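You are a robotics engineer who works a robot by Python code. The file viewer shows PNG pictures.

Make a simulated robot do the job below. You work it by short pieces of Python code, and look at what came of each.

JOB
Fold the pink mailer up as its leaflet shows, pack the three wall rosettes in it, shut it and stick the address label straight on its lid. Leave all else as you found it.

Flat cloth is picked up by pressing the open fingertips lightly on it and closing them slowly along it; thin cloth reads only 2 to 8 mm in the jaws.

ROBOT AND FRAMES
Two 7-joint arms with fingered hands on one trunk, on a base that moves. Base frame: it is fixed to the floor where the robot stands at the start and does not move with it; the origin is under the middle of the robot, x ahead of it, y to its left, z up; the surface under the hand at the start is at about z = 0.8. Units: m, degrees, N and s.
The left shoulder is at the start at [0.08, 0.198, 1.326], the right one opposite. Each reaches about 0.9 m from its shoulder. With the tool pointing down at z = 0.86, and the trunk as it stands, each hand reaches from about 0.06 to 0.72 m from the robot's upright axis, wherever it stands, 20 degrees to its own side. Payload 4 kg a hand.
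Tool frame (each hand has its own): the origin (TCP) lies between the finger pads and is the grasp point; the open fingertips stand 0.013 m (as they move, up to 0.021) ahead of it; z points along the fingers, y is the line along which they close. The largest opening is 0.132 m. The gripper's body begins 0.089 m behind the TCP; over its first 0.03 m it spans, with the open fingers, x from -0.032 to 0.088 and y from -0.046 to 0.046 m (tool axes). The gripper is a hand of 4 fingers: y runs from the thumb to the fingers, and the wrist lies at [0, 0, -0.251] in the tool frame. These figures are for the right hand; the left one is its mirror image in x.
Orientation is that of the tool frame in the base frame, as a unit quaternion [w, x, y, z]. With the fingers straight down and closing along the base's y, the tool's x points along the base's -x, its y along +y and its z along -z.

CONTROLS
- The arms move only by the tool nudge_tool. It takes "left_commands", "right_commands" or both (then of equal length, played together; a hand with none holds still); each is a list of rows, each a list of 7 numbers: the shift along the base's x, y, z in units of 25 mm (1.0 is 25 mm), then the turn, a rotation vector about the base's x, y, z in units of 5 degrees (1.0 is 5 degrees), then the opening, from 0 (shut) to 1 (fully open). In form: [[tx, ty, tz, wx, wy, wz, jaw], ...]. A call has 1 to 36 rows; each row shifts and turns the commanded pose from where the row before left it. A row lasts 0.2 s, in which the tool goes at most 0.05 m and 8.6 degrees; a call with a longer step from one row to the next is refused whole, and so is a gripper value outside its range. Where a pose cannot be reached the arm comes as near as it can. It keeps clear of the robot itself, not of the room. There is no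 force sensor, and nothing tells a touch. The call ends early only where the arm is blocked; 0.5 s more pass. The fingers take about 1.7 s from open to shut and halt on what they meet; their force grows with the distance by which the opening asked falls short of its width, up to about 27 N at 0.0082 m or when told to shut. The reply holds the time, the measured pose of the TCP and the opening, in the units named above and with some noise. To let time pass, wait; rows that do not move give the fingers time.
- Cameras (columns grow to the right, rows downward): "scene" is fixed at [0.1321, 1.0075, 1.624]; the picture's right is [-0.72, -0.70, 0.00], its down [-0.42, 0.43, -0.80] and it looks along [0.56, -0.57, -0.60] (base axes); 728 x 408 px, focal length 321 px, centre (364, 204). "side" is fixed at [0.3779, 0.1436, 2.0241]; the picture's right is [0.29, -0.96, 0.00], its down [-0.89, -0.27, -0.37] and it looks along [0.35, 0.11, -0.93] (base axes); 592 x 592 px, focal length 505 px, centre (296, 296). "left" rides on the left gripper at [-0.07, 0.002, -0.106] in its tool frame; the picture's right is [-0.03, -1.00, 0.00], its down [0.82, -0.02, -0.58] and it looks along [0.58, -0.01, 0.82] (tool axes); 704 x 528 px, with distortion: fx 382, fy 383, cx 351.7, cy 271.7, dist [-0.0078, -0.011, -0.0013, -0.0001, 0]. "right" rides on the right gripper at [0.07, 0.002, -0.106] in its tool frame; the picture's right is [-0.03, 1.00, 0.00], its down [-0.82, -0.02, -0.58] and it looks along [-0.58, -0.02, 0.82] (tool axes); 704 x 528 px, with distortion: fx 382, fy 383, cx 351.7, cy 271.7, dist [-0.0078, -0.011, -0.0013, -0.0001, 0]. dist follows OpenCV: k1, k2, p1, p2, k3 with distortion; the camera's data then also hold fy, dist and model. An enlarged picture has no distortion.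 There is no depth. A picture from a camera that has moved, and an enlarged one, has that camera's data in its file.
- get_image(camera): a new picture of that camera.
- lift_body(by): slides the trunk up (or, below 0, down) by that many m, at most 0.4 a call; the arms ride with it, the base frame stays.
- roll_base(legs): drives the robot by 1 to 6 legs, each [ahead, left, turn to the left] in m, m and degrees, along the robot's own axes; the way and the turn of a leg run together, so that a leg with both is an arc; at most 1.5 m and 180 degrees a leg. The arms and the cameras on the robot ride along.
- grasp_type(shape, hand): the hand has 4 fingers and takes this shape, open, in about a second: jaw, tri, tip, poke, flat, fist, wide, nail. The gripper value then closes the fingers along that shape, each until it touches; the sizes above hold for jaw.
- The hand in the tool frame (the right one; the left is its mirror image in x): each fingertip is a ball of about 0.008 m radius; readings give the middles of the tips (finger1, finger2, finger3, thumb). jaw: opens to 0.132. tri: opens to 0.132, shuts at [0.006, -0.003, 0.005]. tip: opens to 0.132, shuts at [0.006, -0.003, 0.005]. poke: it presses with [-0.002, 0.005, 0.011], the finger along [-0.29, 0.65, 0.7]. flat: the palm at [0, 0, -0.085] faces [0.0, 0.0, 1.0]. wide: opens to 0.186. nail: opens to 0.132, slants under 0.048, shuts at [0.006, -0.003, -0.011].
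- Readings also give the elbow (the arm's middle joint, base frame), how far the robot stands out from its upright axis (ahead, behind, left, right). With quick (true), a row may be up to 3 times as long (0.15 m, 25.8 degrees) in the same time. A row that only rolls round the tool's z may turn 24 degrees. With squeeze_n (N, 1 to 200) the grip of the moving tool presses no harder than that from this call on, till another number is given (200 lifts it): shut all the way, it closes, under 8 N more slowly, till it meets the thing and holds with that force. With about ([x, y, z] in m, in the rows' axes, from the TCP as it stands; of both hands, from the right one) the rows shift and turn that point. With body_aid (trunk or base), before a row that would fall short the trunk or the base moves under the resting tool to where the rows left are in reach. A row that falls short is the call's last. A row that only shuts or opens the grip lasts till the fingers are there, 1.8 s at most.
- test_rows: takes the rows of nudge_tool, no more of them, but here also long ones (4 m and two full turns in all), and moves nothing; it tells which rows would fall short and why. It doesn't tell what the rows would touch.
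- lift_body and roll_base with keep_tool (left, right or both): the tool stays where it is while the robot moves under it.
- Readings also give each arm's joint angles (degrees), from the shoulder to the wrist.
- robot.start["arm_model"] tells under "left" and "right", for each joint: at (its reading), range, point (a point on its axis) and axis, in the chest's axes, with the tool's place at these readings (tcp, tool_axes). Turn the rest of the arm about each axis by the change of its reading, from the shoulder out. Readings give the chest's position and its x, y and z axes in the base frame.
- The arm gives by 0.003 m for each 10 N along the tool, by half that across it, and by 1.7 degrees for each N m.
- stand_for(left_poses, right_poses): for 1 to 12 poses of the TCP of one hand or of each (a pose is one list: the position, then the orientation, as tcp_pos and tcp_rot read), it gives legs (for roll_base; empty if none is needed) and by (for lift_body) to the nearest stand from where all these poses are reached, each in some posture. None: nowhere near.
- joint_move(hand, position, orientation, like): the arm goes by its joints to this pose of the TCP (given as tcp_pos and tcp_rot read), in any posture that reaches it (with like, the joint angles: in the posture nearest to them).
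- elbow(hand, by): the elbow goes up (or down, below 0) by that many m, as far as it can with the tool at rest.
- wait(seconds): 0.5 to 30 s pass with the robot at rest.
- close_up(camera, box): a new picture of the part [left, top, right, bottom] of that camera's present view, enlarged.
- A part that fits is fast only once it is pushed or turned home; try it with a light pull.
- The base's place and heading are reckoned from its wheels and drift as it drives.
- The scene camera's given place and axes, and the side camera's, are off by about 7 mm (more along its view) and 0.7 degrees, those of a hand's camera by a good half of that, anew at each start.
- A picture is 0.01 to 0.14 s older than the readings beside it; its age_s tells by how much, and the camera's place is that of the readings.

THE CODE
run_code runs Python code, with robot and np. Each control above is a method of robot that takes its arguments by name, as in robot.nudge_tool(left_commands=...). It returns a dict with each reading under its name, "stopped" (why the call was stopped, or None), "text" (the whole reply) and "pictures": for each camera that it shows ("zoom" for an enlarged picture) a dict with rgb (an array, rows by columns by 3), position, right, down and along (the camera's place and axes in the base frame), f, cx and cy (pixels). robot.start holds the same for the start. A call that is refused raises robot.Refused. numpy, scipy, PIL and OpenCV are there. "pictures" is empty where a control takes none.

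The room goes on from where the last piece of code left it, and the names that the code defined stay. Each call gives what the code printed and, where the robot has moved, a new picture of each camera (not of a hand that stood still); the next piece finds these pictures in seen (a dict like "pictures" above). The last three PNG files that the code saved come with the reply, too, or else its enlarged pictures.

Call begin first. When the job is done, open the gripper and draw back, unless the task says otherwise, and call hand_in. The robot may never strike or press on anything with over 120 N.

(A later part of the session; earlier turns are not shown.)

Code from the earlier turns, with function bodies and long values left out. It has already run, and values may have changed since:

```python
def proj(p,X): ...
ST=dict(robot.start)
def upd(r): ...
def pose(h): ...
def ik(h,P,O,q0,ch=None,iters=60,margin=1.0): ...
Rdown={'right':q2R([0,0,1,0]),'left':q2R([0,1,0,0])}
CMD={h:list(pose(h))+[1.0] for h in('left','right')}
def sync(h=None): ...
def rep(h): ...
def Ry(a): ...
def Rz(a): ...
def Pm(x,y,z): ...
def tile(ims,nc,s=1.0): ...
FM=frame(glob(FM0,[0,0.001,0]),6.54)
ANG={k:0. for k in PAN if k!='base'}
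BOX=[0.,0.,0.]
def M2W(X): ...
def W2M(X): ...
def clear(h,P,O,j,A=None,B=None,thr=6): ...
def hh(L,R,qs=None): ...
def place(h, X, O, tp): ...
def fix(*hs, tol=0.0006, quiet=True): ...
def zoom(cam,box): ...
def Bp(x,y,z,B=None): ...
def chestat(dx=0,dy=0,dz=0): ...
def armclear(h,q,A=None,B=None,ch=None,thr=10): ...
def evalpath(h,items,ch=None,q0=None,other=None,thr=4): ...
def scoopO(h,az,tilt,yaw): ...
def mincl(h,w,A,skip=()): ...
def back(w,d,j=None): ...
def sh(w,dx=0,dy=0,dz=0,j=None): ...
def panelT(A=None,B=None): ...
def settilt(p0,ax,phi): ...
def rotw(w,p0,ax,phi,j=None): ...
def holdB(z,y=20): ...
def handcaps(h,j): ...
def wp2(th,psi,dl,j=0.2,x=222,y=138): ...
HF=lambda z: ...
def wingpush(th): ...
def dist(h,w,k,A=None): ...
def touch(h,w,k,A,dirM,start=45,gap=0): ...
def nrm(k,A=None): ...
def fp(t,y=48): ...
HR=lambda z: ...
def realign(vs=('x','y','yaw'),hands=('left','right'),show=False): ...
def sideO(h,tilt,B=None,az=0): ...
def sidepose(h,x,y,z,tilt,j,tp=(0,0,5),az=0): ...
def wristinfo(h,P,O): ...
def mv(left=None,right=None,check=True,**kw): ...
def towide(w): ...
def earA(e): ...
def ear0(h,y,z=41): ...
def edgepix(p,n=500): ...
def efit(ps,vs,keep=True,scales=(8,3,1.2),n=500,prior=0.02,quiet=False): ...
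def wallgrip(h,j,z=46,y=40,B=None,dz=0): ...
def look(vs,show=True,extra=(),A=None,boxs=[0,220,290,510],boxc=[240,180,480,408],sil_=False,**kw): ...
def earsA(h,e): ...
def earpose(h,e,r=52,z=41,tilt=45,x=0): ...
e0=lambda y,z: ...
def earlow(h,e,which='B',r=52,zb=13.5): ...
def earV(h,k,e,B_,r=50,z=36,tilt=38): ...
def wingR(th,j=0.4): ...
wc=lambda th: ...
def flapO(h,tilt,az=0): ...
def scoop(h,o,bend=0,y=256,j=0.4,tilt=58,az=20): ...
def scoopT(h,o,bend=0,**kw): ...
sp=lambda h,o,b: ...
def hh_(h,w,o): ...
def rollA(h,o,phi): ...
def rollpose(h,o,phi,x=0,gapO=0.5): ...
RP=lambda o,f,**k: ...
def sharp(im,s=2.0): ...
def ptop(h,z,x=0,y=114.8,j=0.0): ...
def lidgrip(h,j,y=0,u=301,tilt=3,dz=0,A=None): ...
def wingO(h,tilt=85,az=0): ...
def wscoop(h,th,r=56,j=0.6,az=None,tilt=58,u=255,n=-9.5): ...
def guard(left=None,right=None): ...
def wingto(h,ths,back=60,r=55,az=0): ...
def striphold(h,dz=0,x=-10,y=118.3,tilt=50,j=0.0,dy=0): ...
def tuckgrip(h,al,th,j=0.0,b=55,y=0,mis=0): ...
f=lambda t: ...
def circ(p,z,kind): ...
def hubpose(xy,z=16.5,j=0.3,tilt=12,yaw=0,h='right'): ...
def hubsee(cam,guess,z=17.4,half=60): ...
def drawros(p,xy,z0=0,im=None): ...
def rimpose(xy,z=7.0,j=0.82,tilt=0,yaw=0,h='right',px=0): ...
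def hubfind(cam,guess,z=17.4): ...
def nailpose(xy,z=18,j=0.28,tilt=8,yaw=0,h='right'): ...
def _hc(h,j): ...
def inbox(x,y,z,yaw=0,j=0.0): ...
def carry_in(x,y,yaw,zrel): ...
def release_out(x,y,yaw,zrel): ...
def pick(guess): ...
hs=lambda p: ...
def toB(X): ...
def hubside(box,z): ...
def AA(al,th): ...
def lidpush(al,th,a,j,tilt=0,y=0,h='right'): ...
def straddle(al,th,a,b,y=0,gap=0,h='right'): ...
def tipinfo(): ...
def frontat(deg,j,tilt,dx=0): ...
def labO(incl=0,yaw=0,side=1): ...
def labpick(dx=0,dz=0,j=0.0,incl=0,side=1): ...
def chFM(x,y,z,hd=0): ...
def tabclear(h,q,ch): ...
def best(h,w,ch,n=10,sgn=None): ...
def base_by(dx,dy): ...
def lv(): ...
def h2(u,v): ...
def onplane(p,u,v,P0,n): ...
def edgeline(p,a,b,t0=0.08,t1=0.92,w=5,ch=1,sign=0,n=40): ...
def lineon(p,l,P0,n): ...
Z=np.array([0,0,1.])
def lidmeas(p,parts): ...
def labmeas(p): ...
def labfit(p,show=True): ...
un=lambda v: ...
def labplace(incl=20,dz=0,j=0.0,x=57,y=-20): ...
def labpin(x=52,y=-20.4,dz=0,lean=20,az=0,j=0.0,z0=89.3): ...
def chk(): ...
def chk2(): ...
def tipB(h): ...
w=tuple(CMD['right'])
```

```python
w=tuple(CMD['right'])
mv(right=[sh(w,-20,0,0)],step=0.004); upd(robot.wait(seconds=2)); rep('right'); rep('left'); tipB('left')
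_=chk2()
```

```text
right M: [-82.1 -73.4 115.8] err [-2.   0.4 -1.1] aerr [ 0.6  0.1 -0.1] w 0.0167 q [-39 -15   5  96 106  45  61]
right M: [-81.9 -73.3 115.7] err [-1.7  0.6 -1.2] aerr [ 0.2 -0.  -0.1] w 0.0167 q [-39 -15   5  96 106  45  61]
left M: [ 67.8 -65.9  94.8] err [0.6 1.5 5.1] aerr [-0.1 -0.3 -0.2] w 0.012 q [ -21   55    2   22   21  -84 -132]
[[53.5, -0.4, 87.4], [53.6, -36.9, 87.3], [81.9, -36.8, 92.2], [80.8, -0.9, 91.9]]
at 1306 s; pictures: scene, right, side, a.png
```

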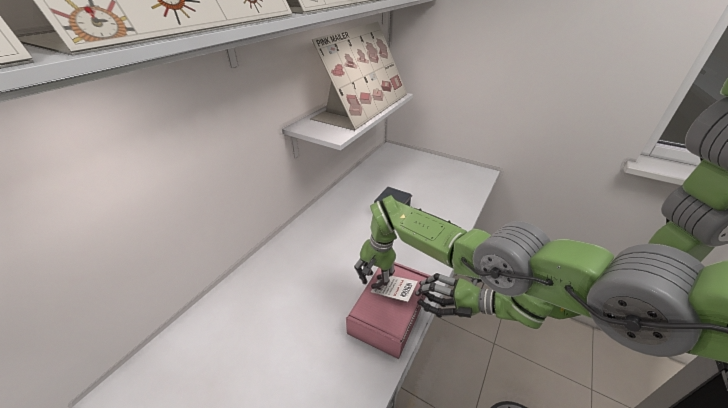

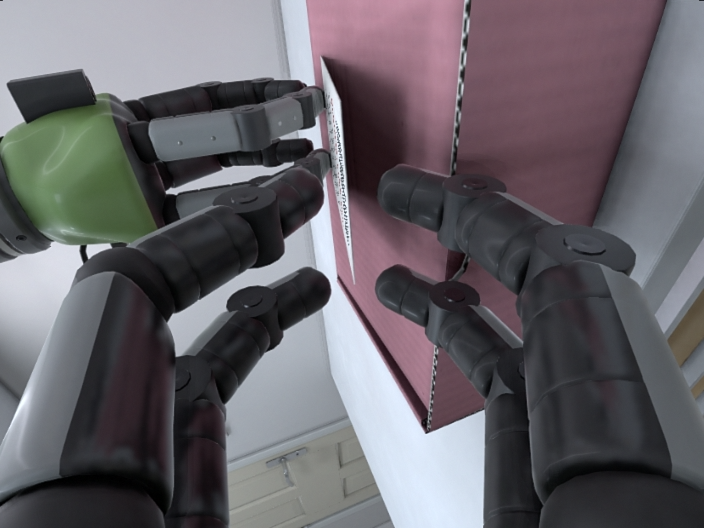

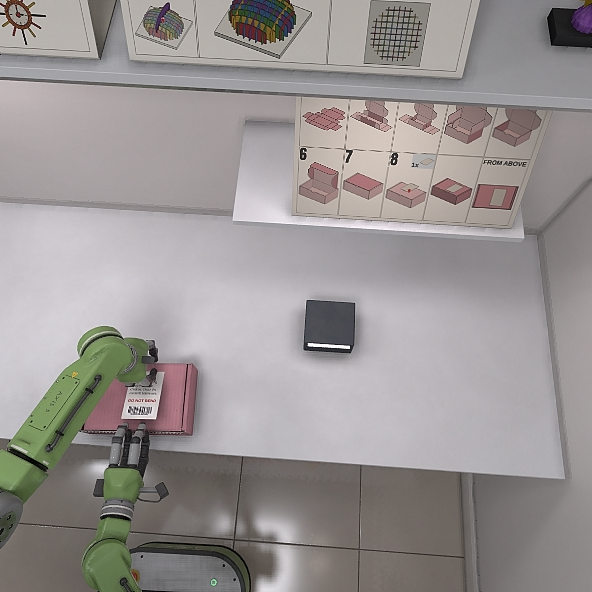

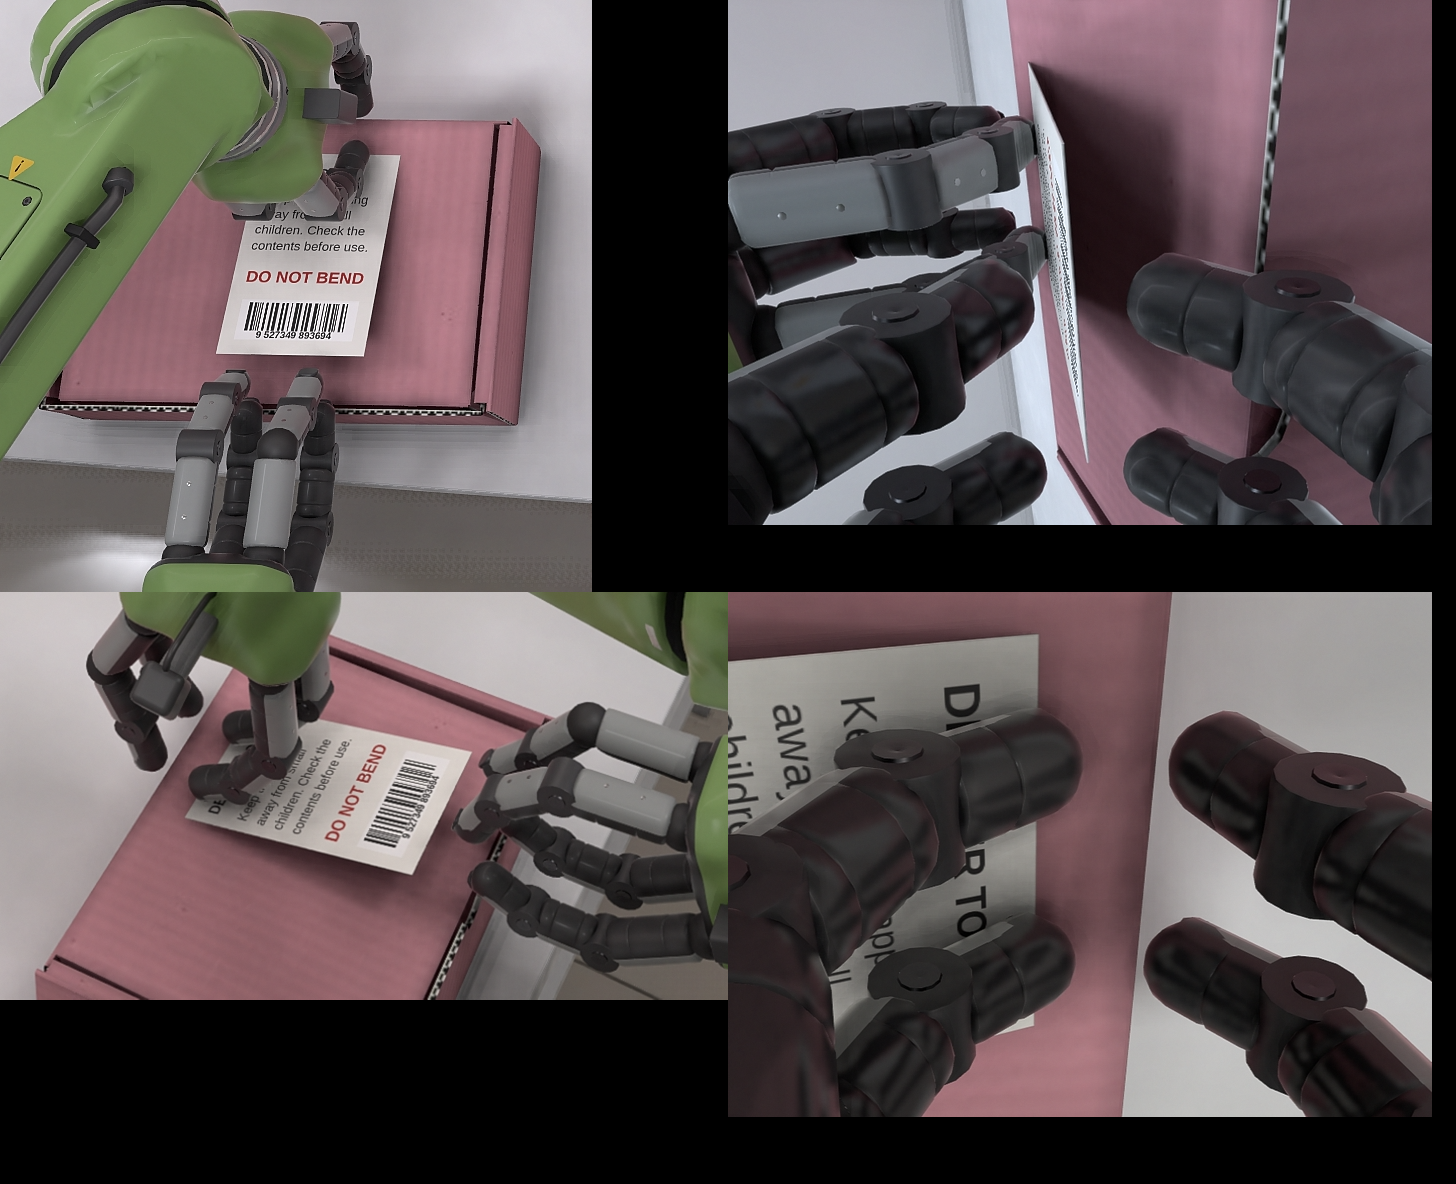

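```python
def rpress(x=-42,y=-20.4,z=87,incl=50,j=0.09):
    O=labO(incl,BOX[2],1); return (place('right',Bp(x,y,z),O,(0,8+66*j,5)),O,j)
L_=(*pose('left'),0.09)
items=[('a',rpress(x=-85,z=130,incl=35),ANG),('b',rpress(z=125),ANG),('c',rpress(),ANG)]
evalpath('right',items,other=L_)
print(hh(L_,rpress(z=125),qs=[ST['left_joint angles'],ik('right',*rpress(z=125)[:2],ST['right_joint angles'])[0]]))
```

```text
a [-36, -16, 15, 102, 129, 66, 24] ok {}  (72.7, 'prox++', 'tip+-')
b [-28, -4, 20, 90, 138, 84, 2] ok {}  (23.9, 'prox++', 'tip+-')
c [-28, -3, 16, 87, 140, 76, 7] ok {'lid': ('tip++', -1.8)}  (26.2, 'prox++', 'mid+-')
(6.6, 'arm', 'arm')
at 1306 s; pictures: none, as the robot has not moved
```

```python
qL=ST['left_joint angles']
for inc in (36,40,43):
    for z in (120,87):
        w=rpress(z=z,incl=inc); q=ik('right',*w[:2],ST['right_joint angles'])[0]
        print(inc,z,q.round(),hh(L_,w,qs=[qL,q]),clear('right',*w,ANG))
```

```text
36 120 [-32.  -9.  15.  94. 133.  62.  20.] (28.9, 'prox++', 'tip+-') {}
36 87 [-32.  -8.  12.  90. 133.  56.  26.] (32.9, 'prox++', 'tip+-') {'F': ('mid++', 3.0), 'lid': ('tip++', -1.8), 'tuck': ('mid++', -0.1)}
40 120 [-31.  -8.  17.  93. 136.  68.  15.] (27.3, 'prox++', 'tip+-') {}
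40 87 [-31.  -7.  13.  89. 136.  62.  20.] (31.7, 'prox++', 'tip+-') {'F': ('mid++', 5.3), 'lid': ('tip++', -1.8), 'tuck': ('mid++', 1.8)}
43 120 [-30.  -7.  18.  92. 137.  72.  11.] (26.1, 'prox++', 'tip+-') {}
43 87 [-30.  -6.  15.  89. 138.  66.  16.] (30.6, 'prox++', 'tip+-') {'lid': ('tip-+', -1.8), 'tuck': ('mid++', 3.1)}
at 1306 s; pictures: none, as the robot has not moved
```

```python
sync('right'); CMD['right'][2]=0.125
mv(right=[rpress(x=-85,z=128,incl=30,j=0.125),rpress(x=-42,z=126,incl=43,j=0.09)],step=0.008,astep=2); upd(robot.wait(seconds=0.4)); tipB('right')
mv(right=[rpress(x=-42,z=94,incl=43,j=0.09)],step=0.002); upd(robot.wait(seconds=0.6)); rep('right'); tipB('right'); rep('left'); tipB('left')
_=chk2()
```

```text
right M: [-36.  -72.3 137.9] err [-1.  -0.2 -1.7] aerr [-0.1  0.1  0.1] w 0.0107 q [-30  -8  18  94 137  74  10]
Traceback (most recent call last):
  File "code227", line 2, in <module>
    mv(right=[rpress(x=-85,z=128,incl=30,j=0.125),rpress(x=-42,z=126,incl=43,j=0.09)],step=0.008,astep=2); upd(robot.wait(seconds=0.4)); tipB('right')
                                                                                                               ~~~~~~~~~~^^^^^^^^^^^^^
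Refused: 0.4 is not a number from 0.5 to 30
at 1309 s; pictures: scene, right, side
```

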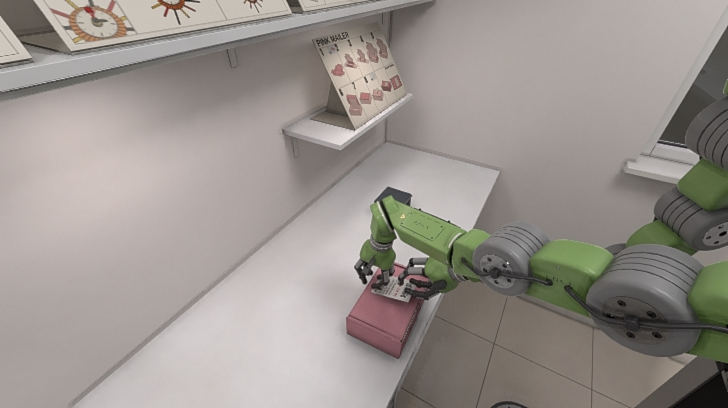

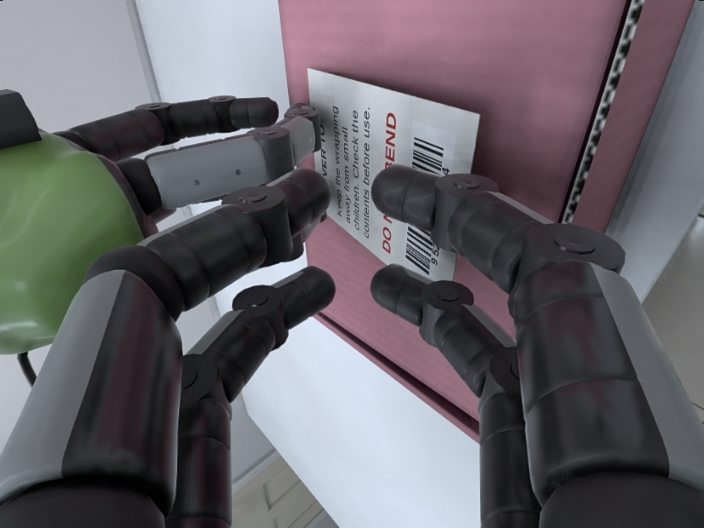

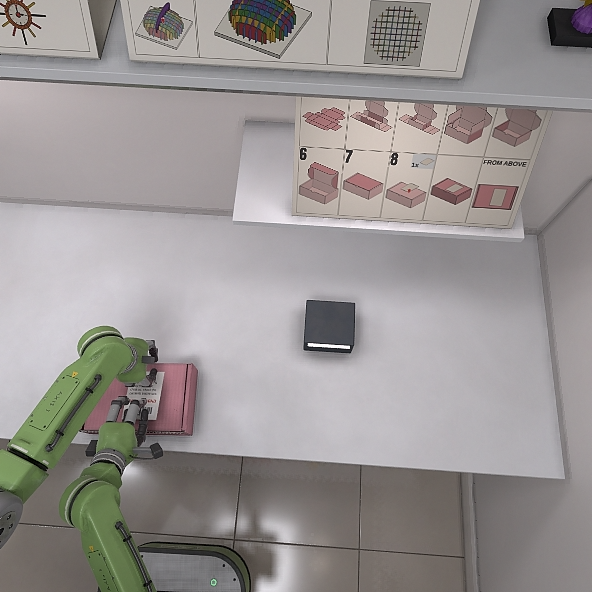

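```python
mv(right=[rpress(x=-42,z=93,incl=43,j=0.09)],step=0.002); upd(robot.wait(seconds=0.6)); rep('right'); tipB('right'); rep('left'); tipB('left')
_=chk2()
```

```text
right M: [-37.3 -71.2 106.9] err [-2.3  0.8  0.3] aerr [-0.1  0.1  0.1] w 0.0107 q [-30  -7  15  90 138  68  15]
right M: [-37.1 -71.2 107.3] err [-2.1  0.9  0.7] aerr [-0.1  0.1  0.1] w 0.0107 q [-30  -7  15  90 138  68  15]
[[-43.9, -36.7, 92.4], [-43.4, -1.7, 93.3], [-24.9, -1.7, 113.3], [-25.1, -37.9, 114.4]]
left M: [ 67.6 -65.9  94.7] err [0.4 1.4 5. ] aerr [-0.1 -0.3 -0.2] w 0.0118 q [ -21   54    2   22   21  -85 -132]
[[53.3, -0.5, 87.3], [53.4, -37.0, 87.2], [81.7, -36.8, 92.1], [80.6, -0.9, 91.8]]
at 1313 s; pictures: scene, right, side, a.png
```

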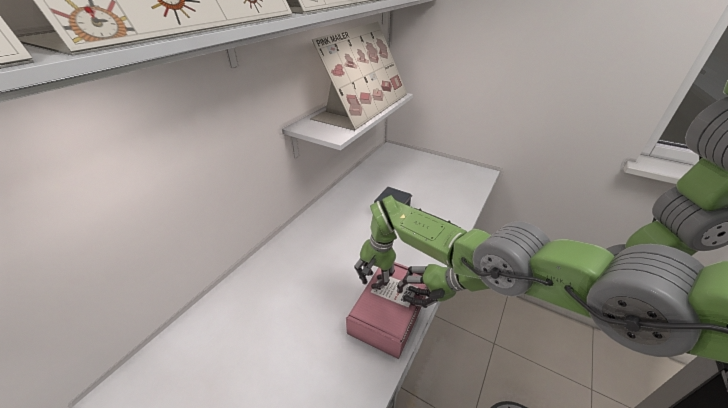

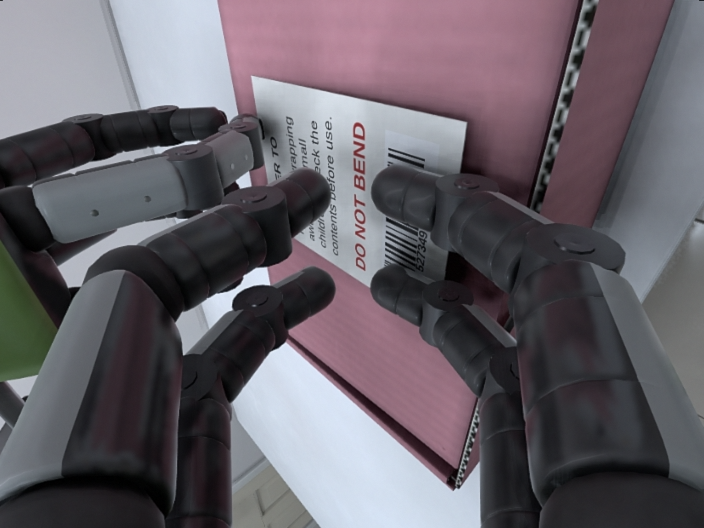

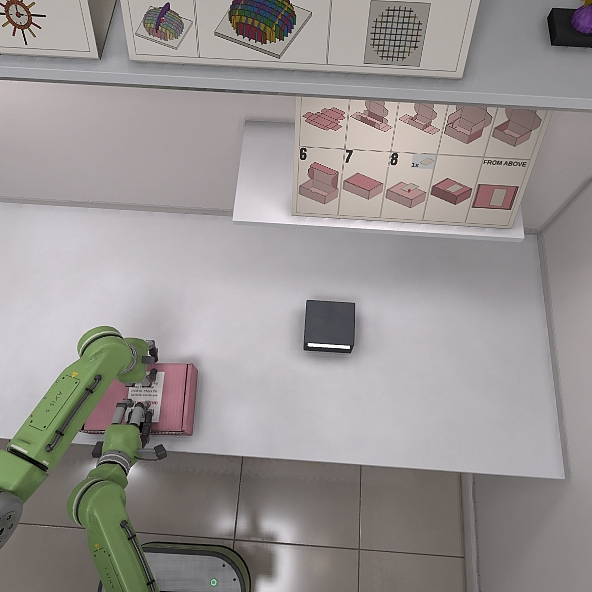

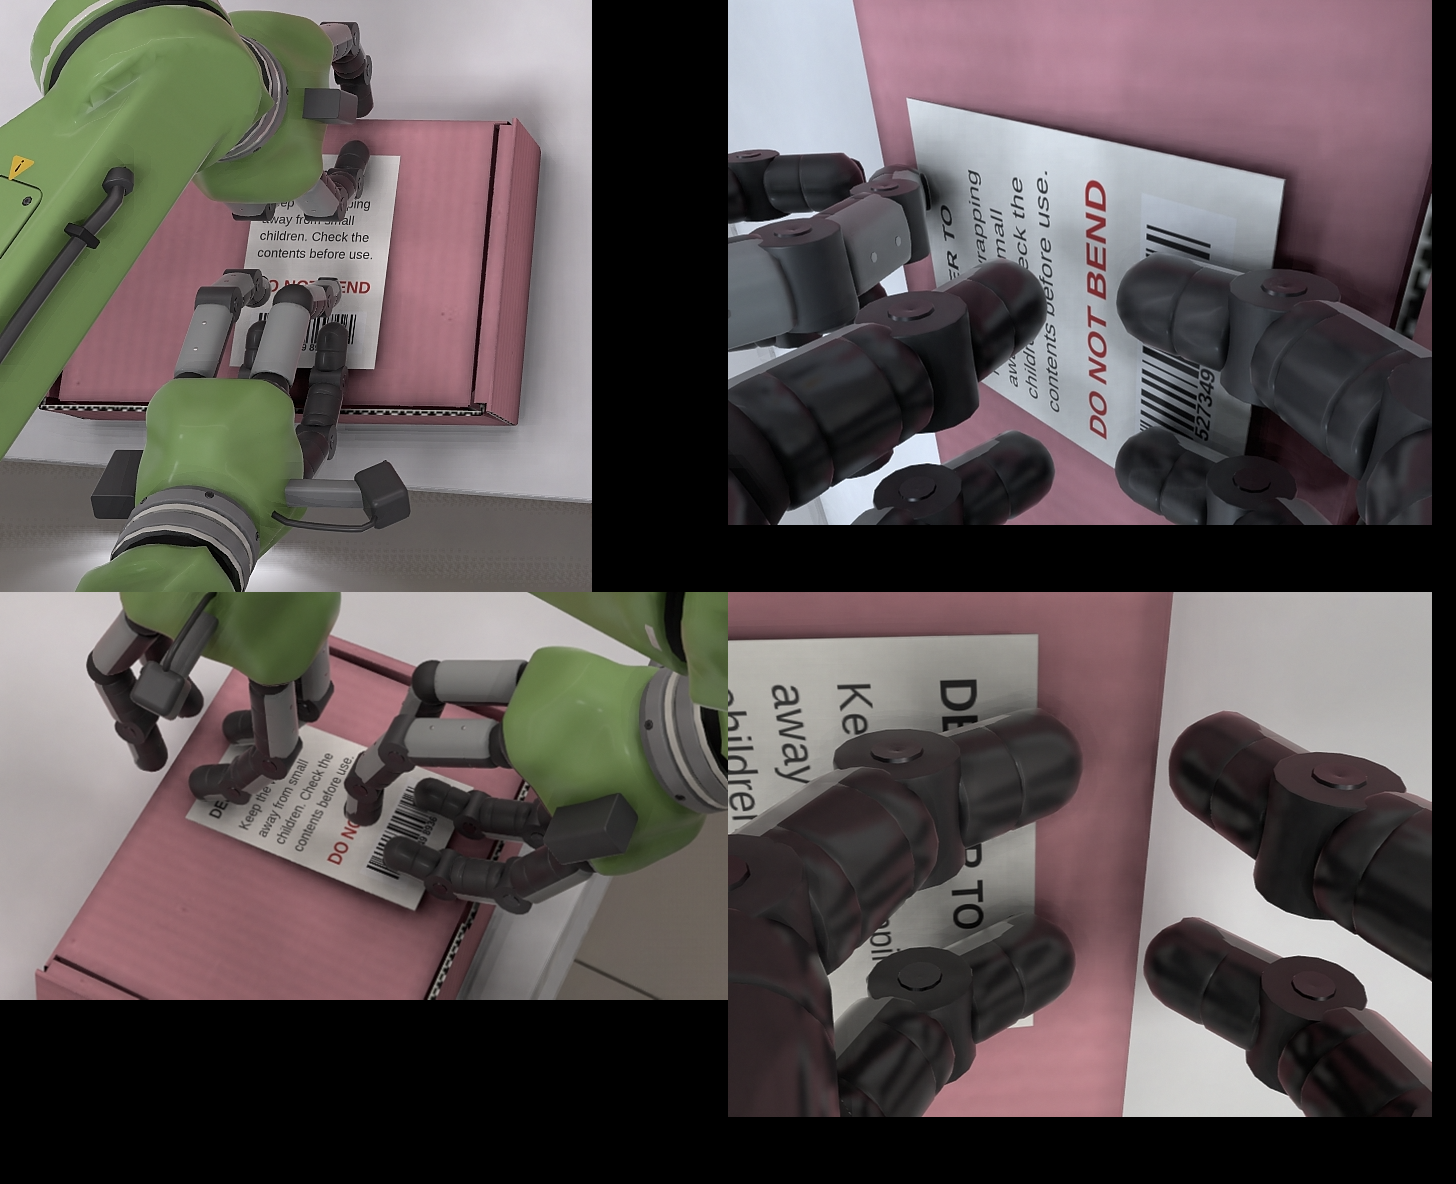

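```python
mv(right=[rpress(x=-42,z=86,incl=43,j=0.09)],step=0.0015); upd(robot.wait(seconds=0.6)); rep('right'); tipB('right')
mv(right=[rpress(x=-42,z=81.5,incl=43,j=0.09)],step=0.0015); upd(robot.wait(seconds=1.5)); rep('right'); tipB('right'); rep('left'); tipB('left')
_=chk2()
```

```text
right M: [-36.3 -72.5 101.5] err [-1.4 -0.4  1.9] aerr [-0.1  0.1  0.1] w 0.0107 q [-30  -7  14  90 138  66  16]
right M: [-36.5 -72.5 101.5] err [-1.6 -0.5  1.9] aerr [-0.1  0.1  0.1] w 0.0107 q [-30  -7  14  90 138  66  16]
[[-43.5, -38.1, 86.6], [-42.9, -3.1, 87.5], [-24.5, -3.1, 107.5], [-24.7, -39.3, 108.6]]
right M: [-36.9 -70.9  99.3] err [-2.   1.2  4.2] aerr [0.1 0.2 0. ] w 0.0105 q [-30  -6  14  89 138  66  16]
right M: [-35.  -71.5  99.7] err [-0.1  0.5  4.6] aerr [0.  0.2 0.1] w 0.0112 q [-30  -6  14  89 138  66  16]
[[-42.2, -38.0, 85.6], [-41.3, -1.7, 84.9], [-22.9, -2.1, 105.7], [-23.1, -38.3, 106.8]]
left M: [ 68.4 -63.7  95.5] err [1.2 3.6 5.8] aerr [-0.1 -0.3 -0.2] w 0.0119 q [ -21   55    2   22   21  -84 -132]
[[54.2, 1.7, 88.2], [54.3, -34.8, 88.0], [82.6, -34.7, 92.9], [81.5, 1.2, 92.6]]
at 1317 s; pictures: scene, right, side, a.png
```

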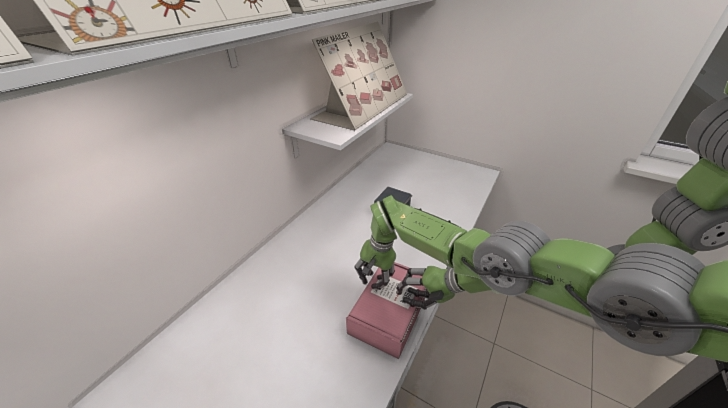

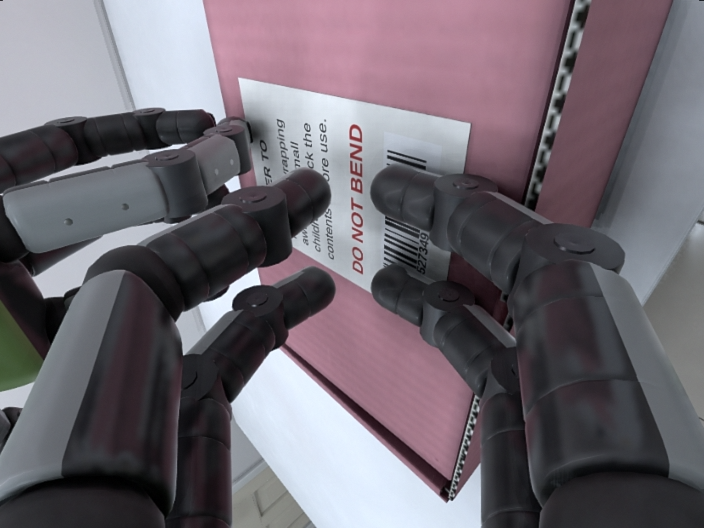

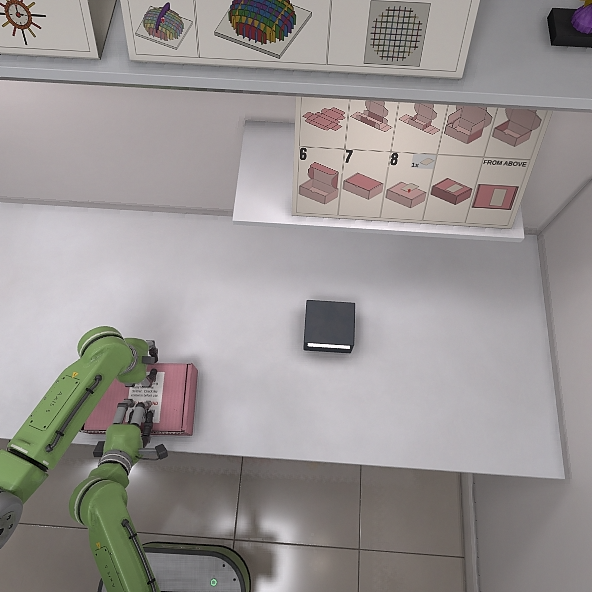

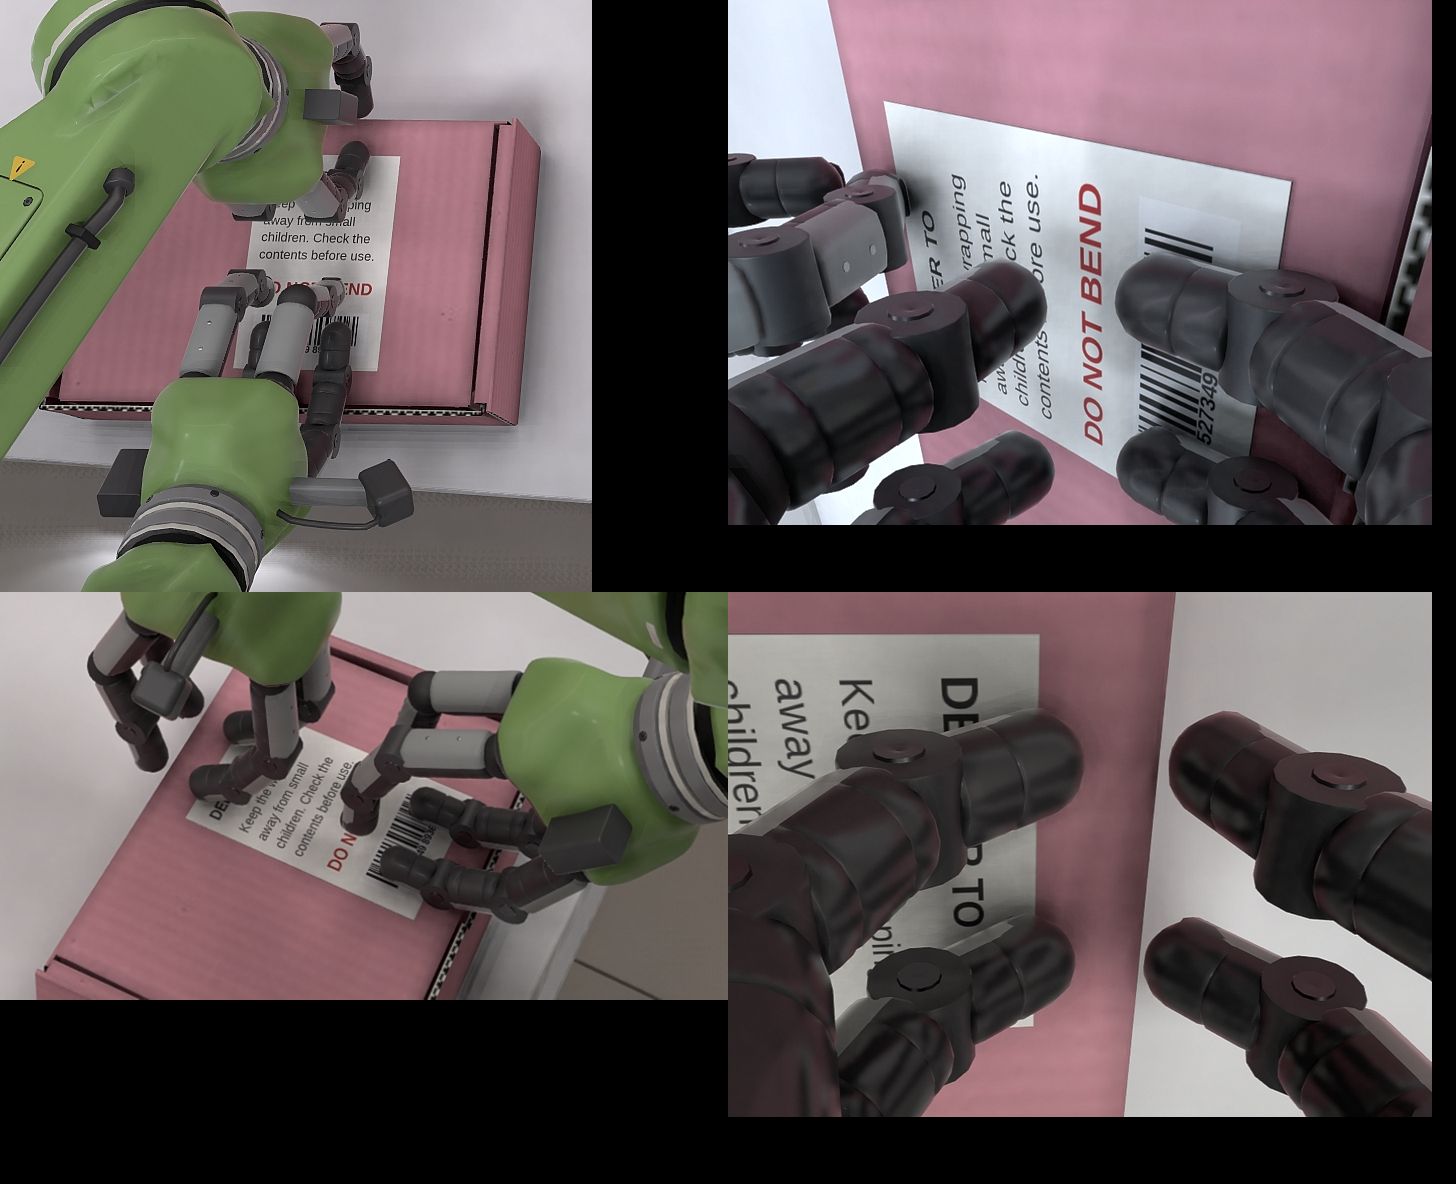

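```python
mv(right=[rpress(x=-42,z=79,incl=43,j=0.09)],step=0.0012); upd(robot.wait(seconds=1.5)); rep('right'); tipB('right')
mv(right=[rpress(x=-42,z=100,incl=43,j=0.09)],step=0.003)
mv(right=[rpress(x=-50,y=-40,z=125,incl=43,j=0.09),rpress(x=-30,y=-230,z=150,incl=43,j=0.2)],step=0.015)
w=tuple(CMD['left']); mv(left=[sh(w,0,0,20)],step=0.003); mv(left=[labpin(x=40,y=110,dz=60,j=0.09,lean=15)],step=0.015)
zs=zoom('side',[70,335,210,475]); zc=zoom('scene',[330,250,470,350])
tile([zs['rgb'],zc['rgb']],2).save('a.png')
def labflat(p,cx=0,cy=-20.4,z=79):
    out=[]
    for nm,a,b in [('far',(57,37.7),(57,-37.7)),('near',(-57,37.7),(-57,-37.7)),('L',(-57,37.7),(57,37.7)),('R',(-57,-37.7),(57,-37.7))]:
        uv=proj(p,M2W(np.array([Bp(a[0]+cx,a[1]+cy,z),Bp(b[0]+cx,b[1]+cy,z)]))); l=edgeline(p,uv[0],uv[1],.1,.9,w=8)
        X=[np.array(toB(W2M(x))) for x in lineon(p,l,Pm(0,0,z),Z)]; dd=X[1]-X[0]; out.append((X[0]+X[1])/2)
        print(nm,out[-1].round(1),'ang',round((np.degrees(np.arctan2(dd[1],dd[0]))+45)%90-45,2),round(l[2],2))
    print('centre',round((out[0][0]+out[1][0])/2,1),round((out[2][1]+out[3][1])/2,1))
labflat(zs,-1.5)
lidmeas(zs,[('lidL',(-75,107),(73,107),.1,.9),('outL',(-75,119),(73,119),.1,.9)])
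```

```text
right M: [-36.3 -70.9  98.5] err [-1.3  1.2  5.9] aerr [-0.1  0.3  0.1] w 0.0111 q [-30  -6  14  89 138  66  16]
right M: [-35.8 -70.9  98.9] err [-0.8  1.2  6.3] aerr [0.  0.2 0.1] w 0.0112 q [-30  -6  14  89 138  66  16]
[[-42.4, -36.6, 85.1], [-42.9, -1.7, 85.0], [-23.6, -1.4, 104.9], [-23.8, -37.6, 106.0]]
right M: [-37.  -71.7 114.9] err [-2.   0.4  1.3] aerr [-0.1  0.2 -0. ] w 0.0107 q [-30  -7  16  91 138  69  14]
right M: [ -11.5 -279.4  169.5] err [-3.4  1.3  0.6] aerr [-0.2  0.3 -0.4] w 0.0246 q [  6  -9  16 105 164  77 -29]
left M: [ 65.4 -66.7 110. ] err [-1.8  0.7  0.3] aerr [-0.  -0.3  0. ] w 0.0118 q [ -21   47   17   20   23  -90 -130]
left M: [ 47.   64.6 157.4] err [-0.2  2.3 -0.3] aerr [-0.2 -0.1 -0.2] w 0.0118 q [  -9   13   48   41   30 -105 -136]
far [ 54.9 -20.5] ang -0.34 0.13
near [-59.4 -20.5] ang -0.29 0.14
L [-1.9 17.2] ang 0.43 0.12
R [ -1.9 -58.5] ang 0.3 0.15
centre -2.3 -20.7
lidL [-61.2 105.7] [ 57.4 107.7] ang 0.97 0.1
outL [-73.6 118.9] [ 43.8 119.6] ang 0.32 0.13
at 1330 s; pictures: scene, right, left, side, a.png
```

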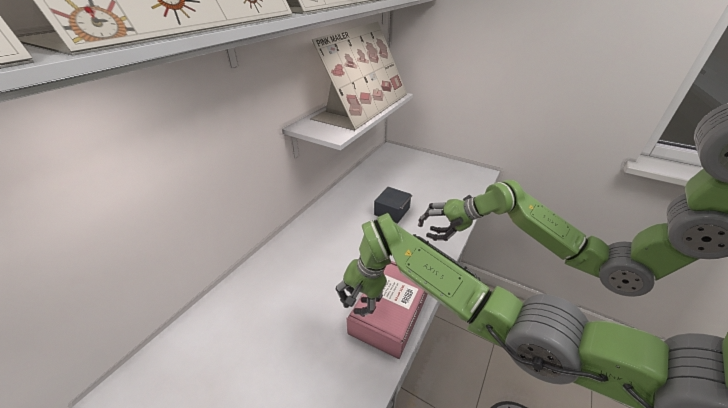

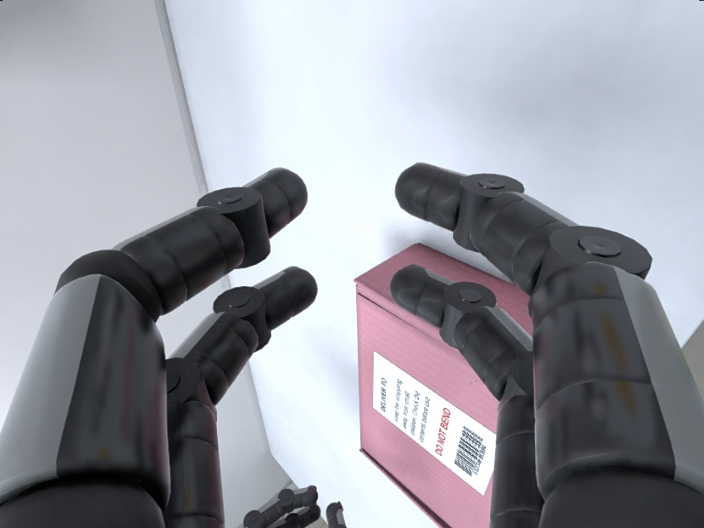

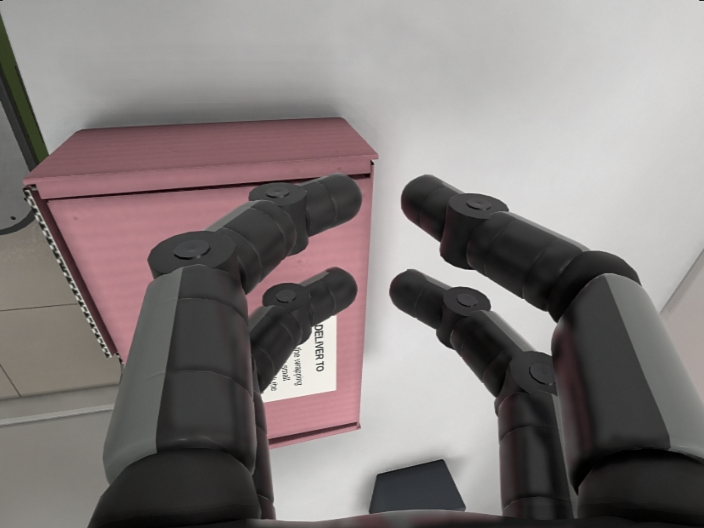

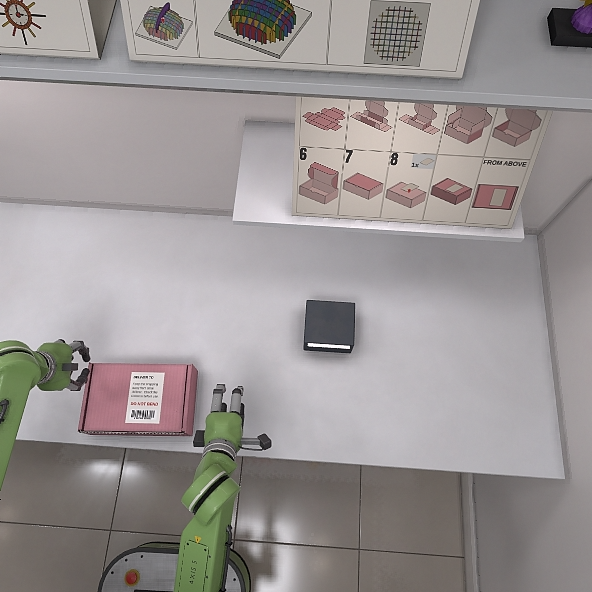

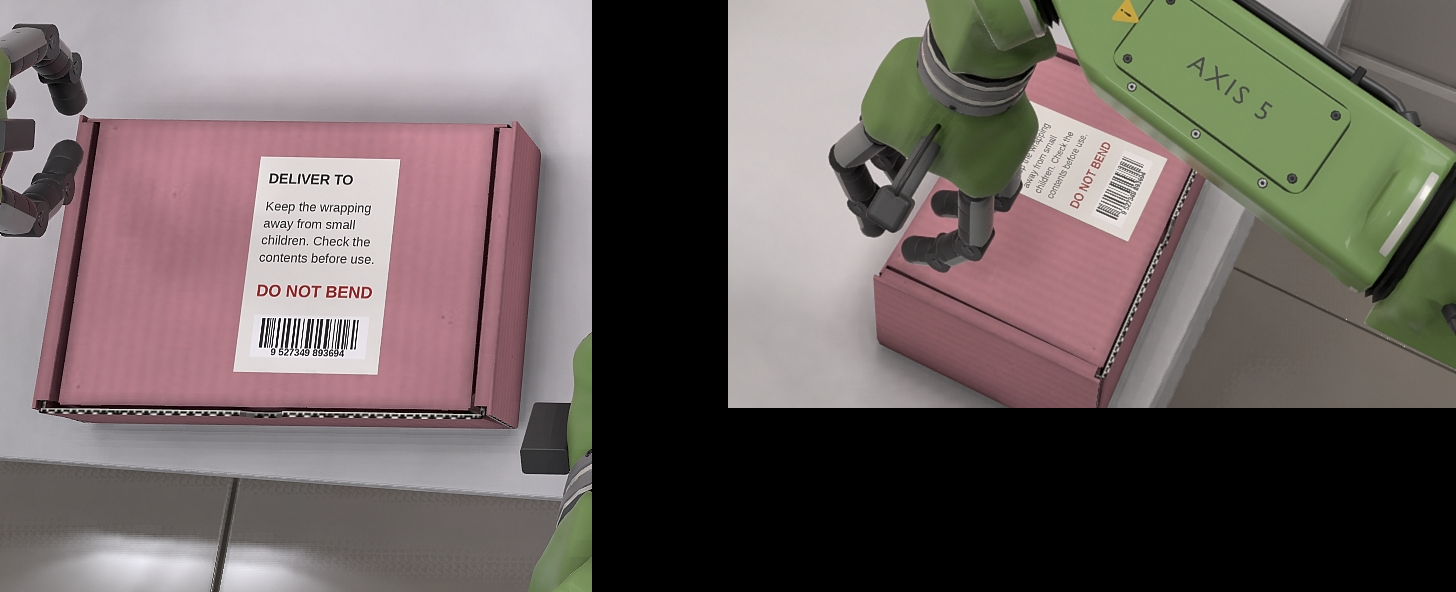

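```python
r=upd(robot.lift_body(by=-0.08,keep_tool='both')); print(r['stopped']); upd(robot.wait(seconds=0.6)); sync(); CMD['left'][2]=0.09; CMD['right'][2]=0.2
rep('left'); rep('right')
BOX[0]-=1.3
def lpress(x,y,z,j=0.09):
    O=FM[1]@Rz(BOX[2])@Ry(0.5)@Rz(-90)@Rdown['left']; return (place('left',Bp(x,y,z),O,(0,0,5)),O,j)
pts=[(-1,-20.7),(36,-9),(36,-32),(-1,-32),(-38,-32),(-38,-9),(-1,-9)]
R_=(*pose('right'),0.2)
evalpath('left',[(str(p),lpress(*p,87),ANG) for p in pts],other=R_)
```

```text
None
left M: [ 46.4  63.1 157.1] err [0. 0. 0.] aerr [0. 0. 0.] w 0.0118 q [  -9   13   57   41   37 -118 -130]
right M: [  -8.9 -279.6  168. ] err [0. 0. 0.] aerr [0. 0. 0.] w 0.0246 q [  6  -6  19 113 156  96 -35]
(-1, -20.7) [-22, 30, 42, 23, 40, -118, -116] ok {'lid': ('tip+-', -1.5)}  (127.4, 'blk', 'prox--')
(36, -9) [-20, 44, 29, 19, 37, -112, -122] ok {'lid': ('tip+-', -1.1)}  (146.3, 'blk', 'mid--')
(36, -32) [-22, 49, 24, 17, 35, -109, -121] ok {'lid': ('tip+-', -1.1)}  (124.4, 'blk', 'mid--')
(-1, -32) [-23, 32, 41, 21, 39, -116, -116] ok {'lid': ('tip+-', -1.5)}  (116.3, 'blk', 'prox--')
(-38, -32) [-25, 20, 54, 24, 42, -121, -111] ok {'lid': ('tip+-', -1.8)}  (113.5, 'blk', 'blk')
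(-38, -9) [-22, 16, 56, 26, 43, -123, -113] ok {'lid': ('tip--', -1.8)}  (133.1, 'blk', 'blk')
(-1, -9) [-21, 29, 45, 22, 40, -118, -117] ok {'lid': ('tip+-', -1.5)}  (139.1, 'blk', 'prox--')
at 1333 s; pictures: scene, side
```

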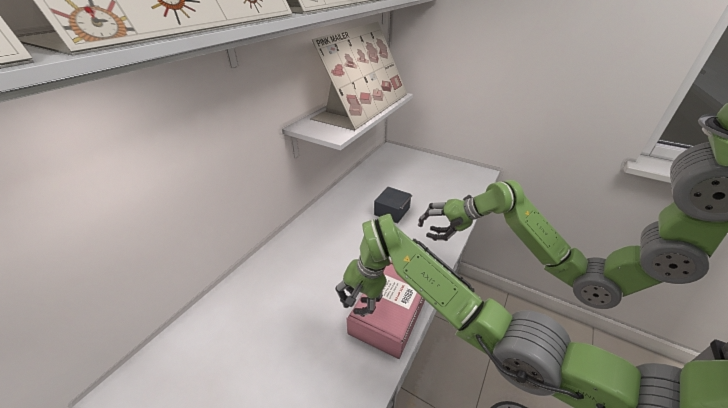

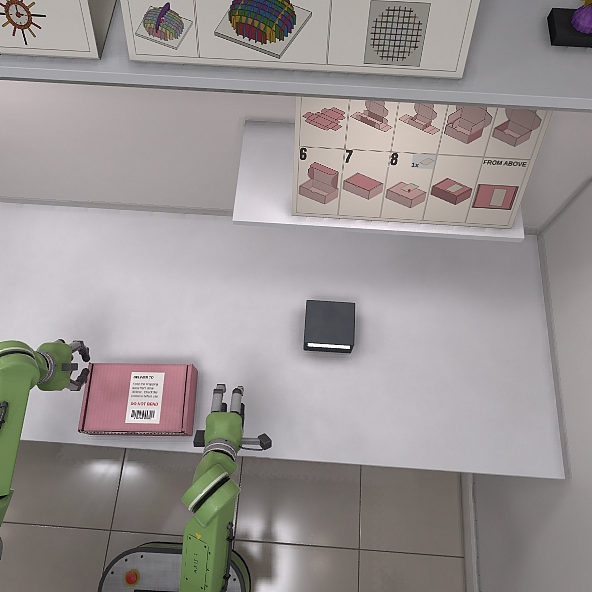

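```python
mv(left=[lpress(-1,-20.7,125),lpress(-1,-20.7,97)],step=0.012,astep=2); fix('left'); tipB('left')
def dab(x,y,z=81.5):
    mv(left=[lpress(x,y,90)],step=0.004,quiet=True)
    mv(left=[lpress(x,y,z)],step=0.002,quiet=True); upd(robot.wait(seconds=1.2)); rep('left'); tipB('left')
dab(-1,-20.7); _=chk2()
```

```text
left M: [ -1.6 -68.8 102.3] err [-0.5  2.   0.3] aerr [ 0.2 -0.2  0.1] w 0.0118 q [ -22   29   45   23   41 -120 -115]
[[-16.7, -3.1, 96.7], [-16.5, -38.9, 96.0], [12.2, -38.6, 96.5], [10.8, -2.7, 96.3]]
left M: [  2.1 -70.4  93.4] err [3.2 0.3 6.9] aerr [-0.1 -0.3  0.2] w 0.0109 q [ -22   30   42   23   40 -117 -116]
[[-11.9, -2.7, 88.6], [-11.8, -38.5, 87.9], [14.8, -38.4, 88.7], [16.1, -2.0, 88.2]]
at 1341 s; pictures: scene, left, side, a.png
```

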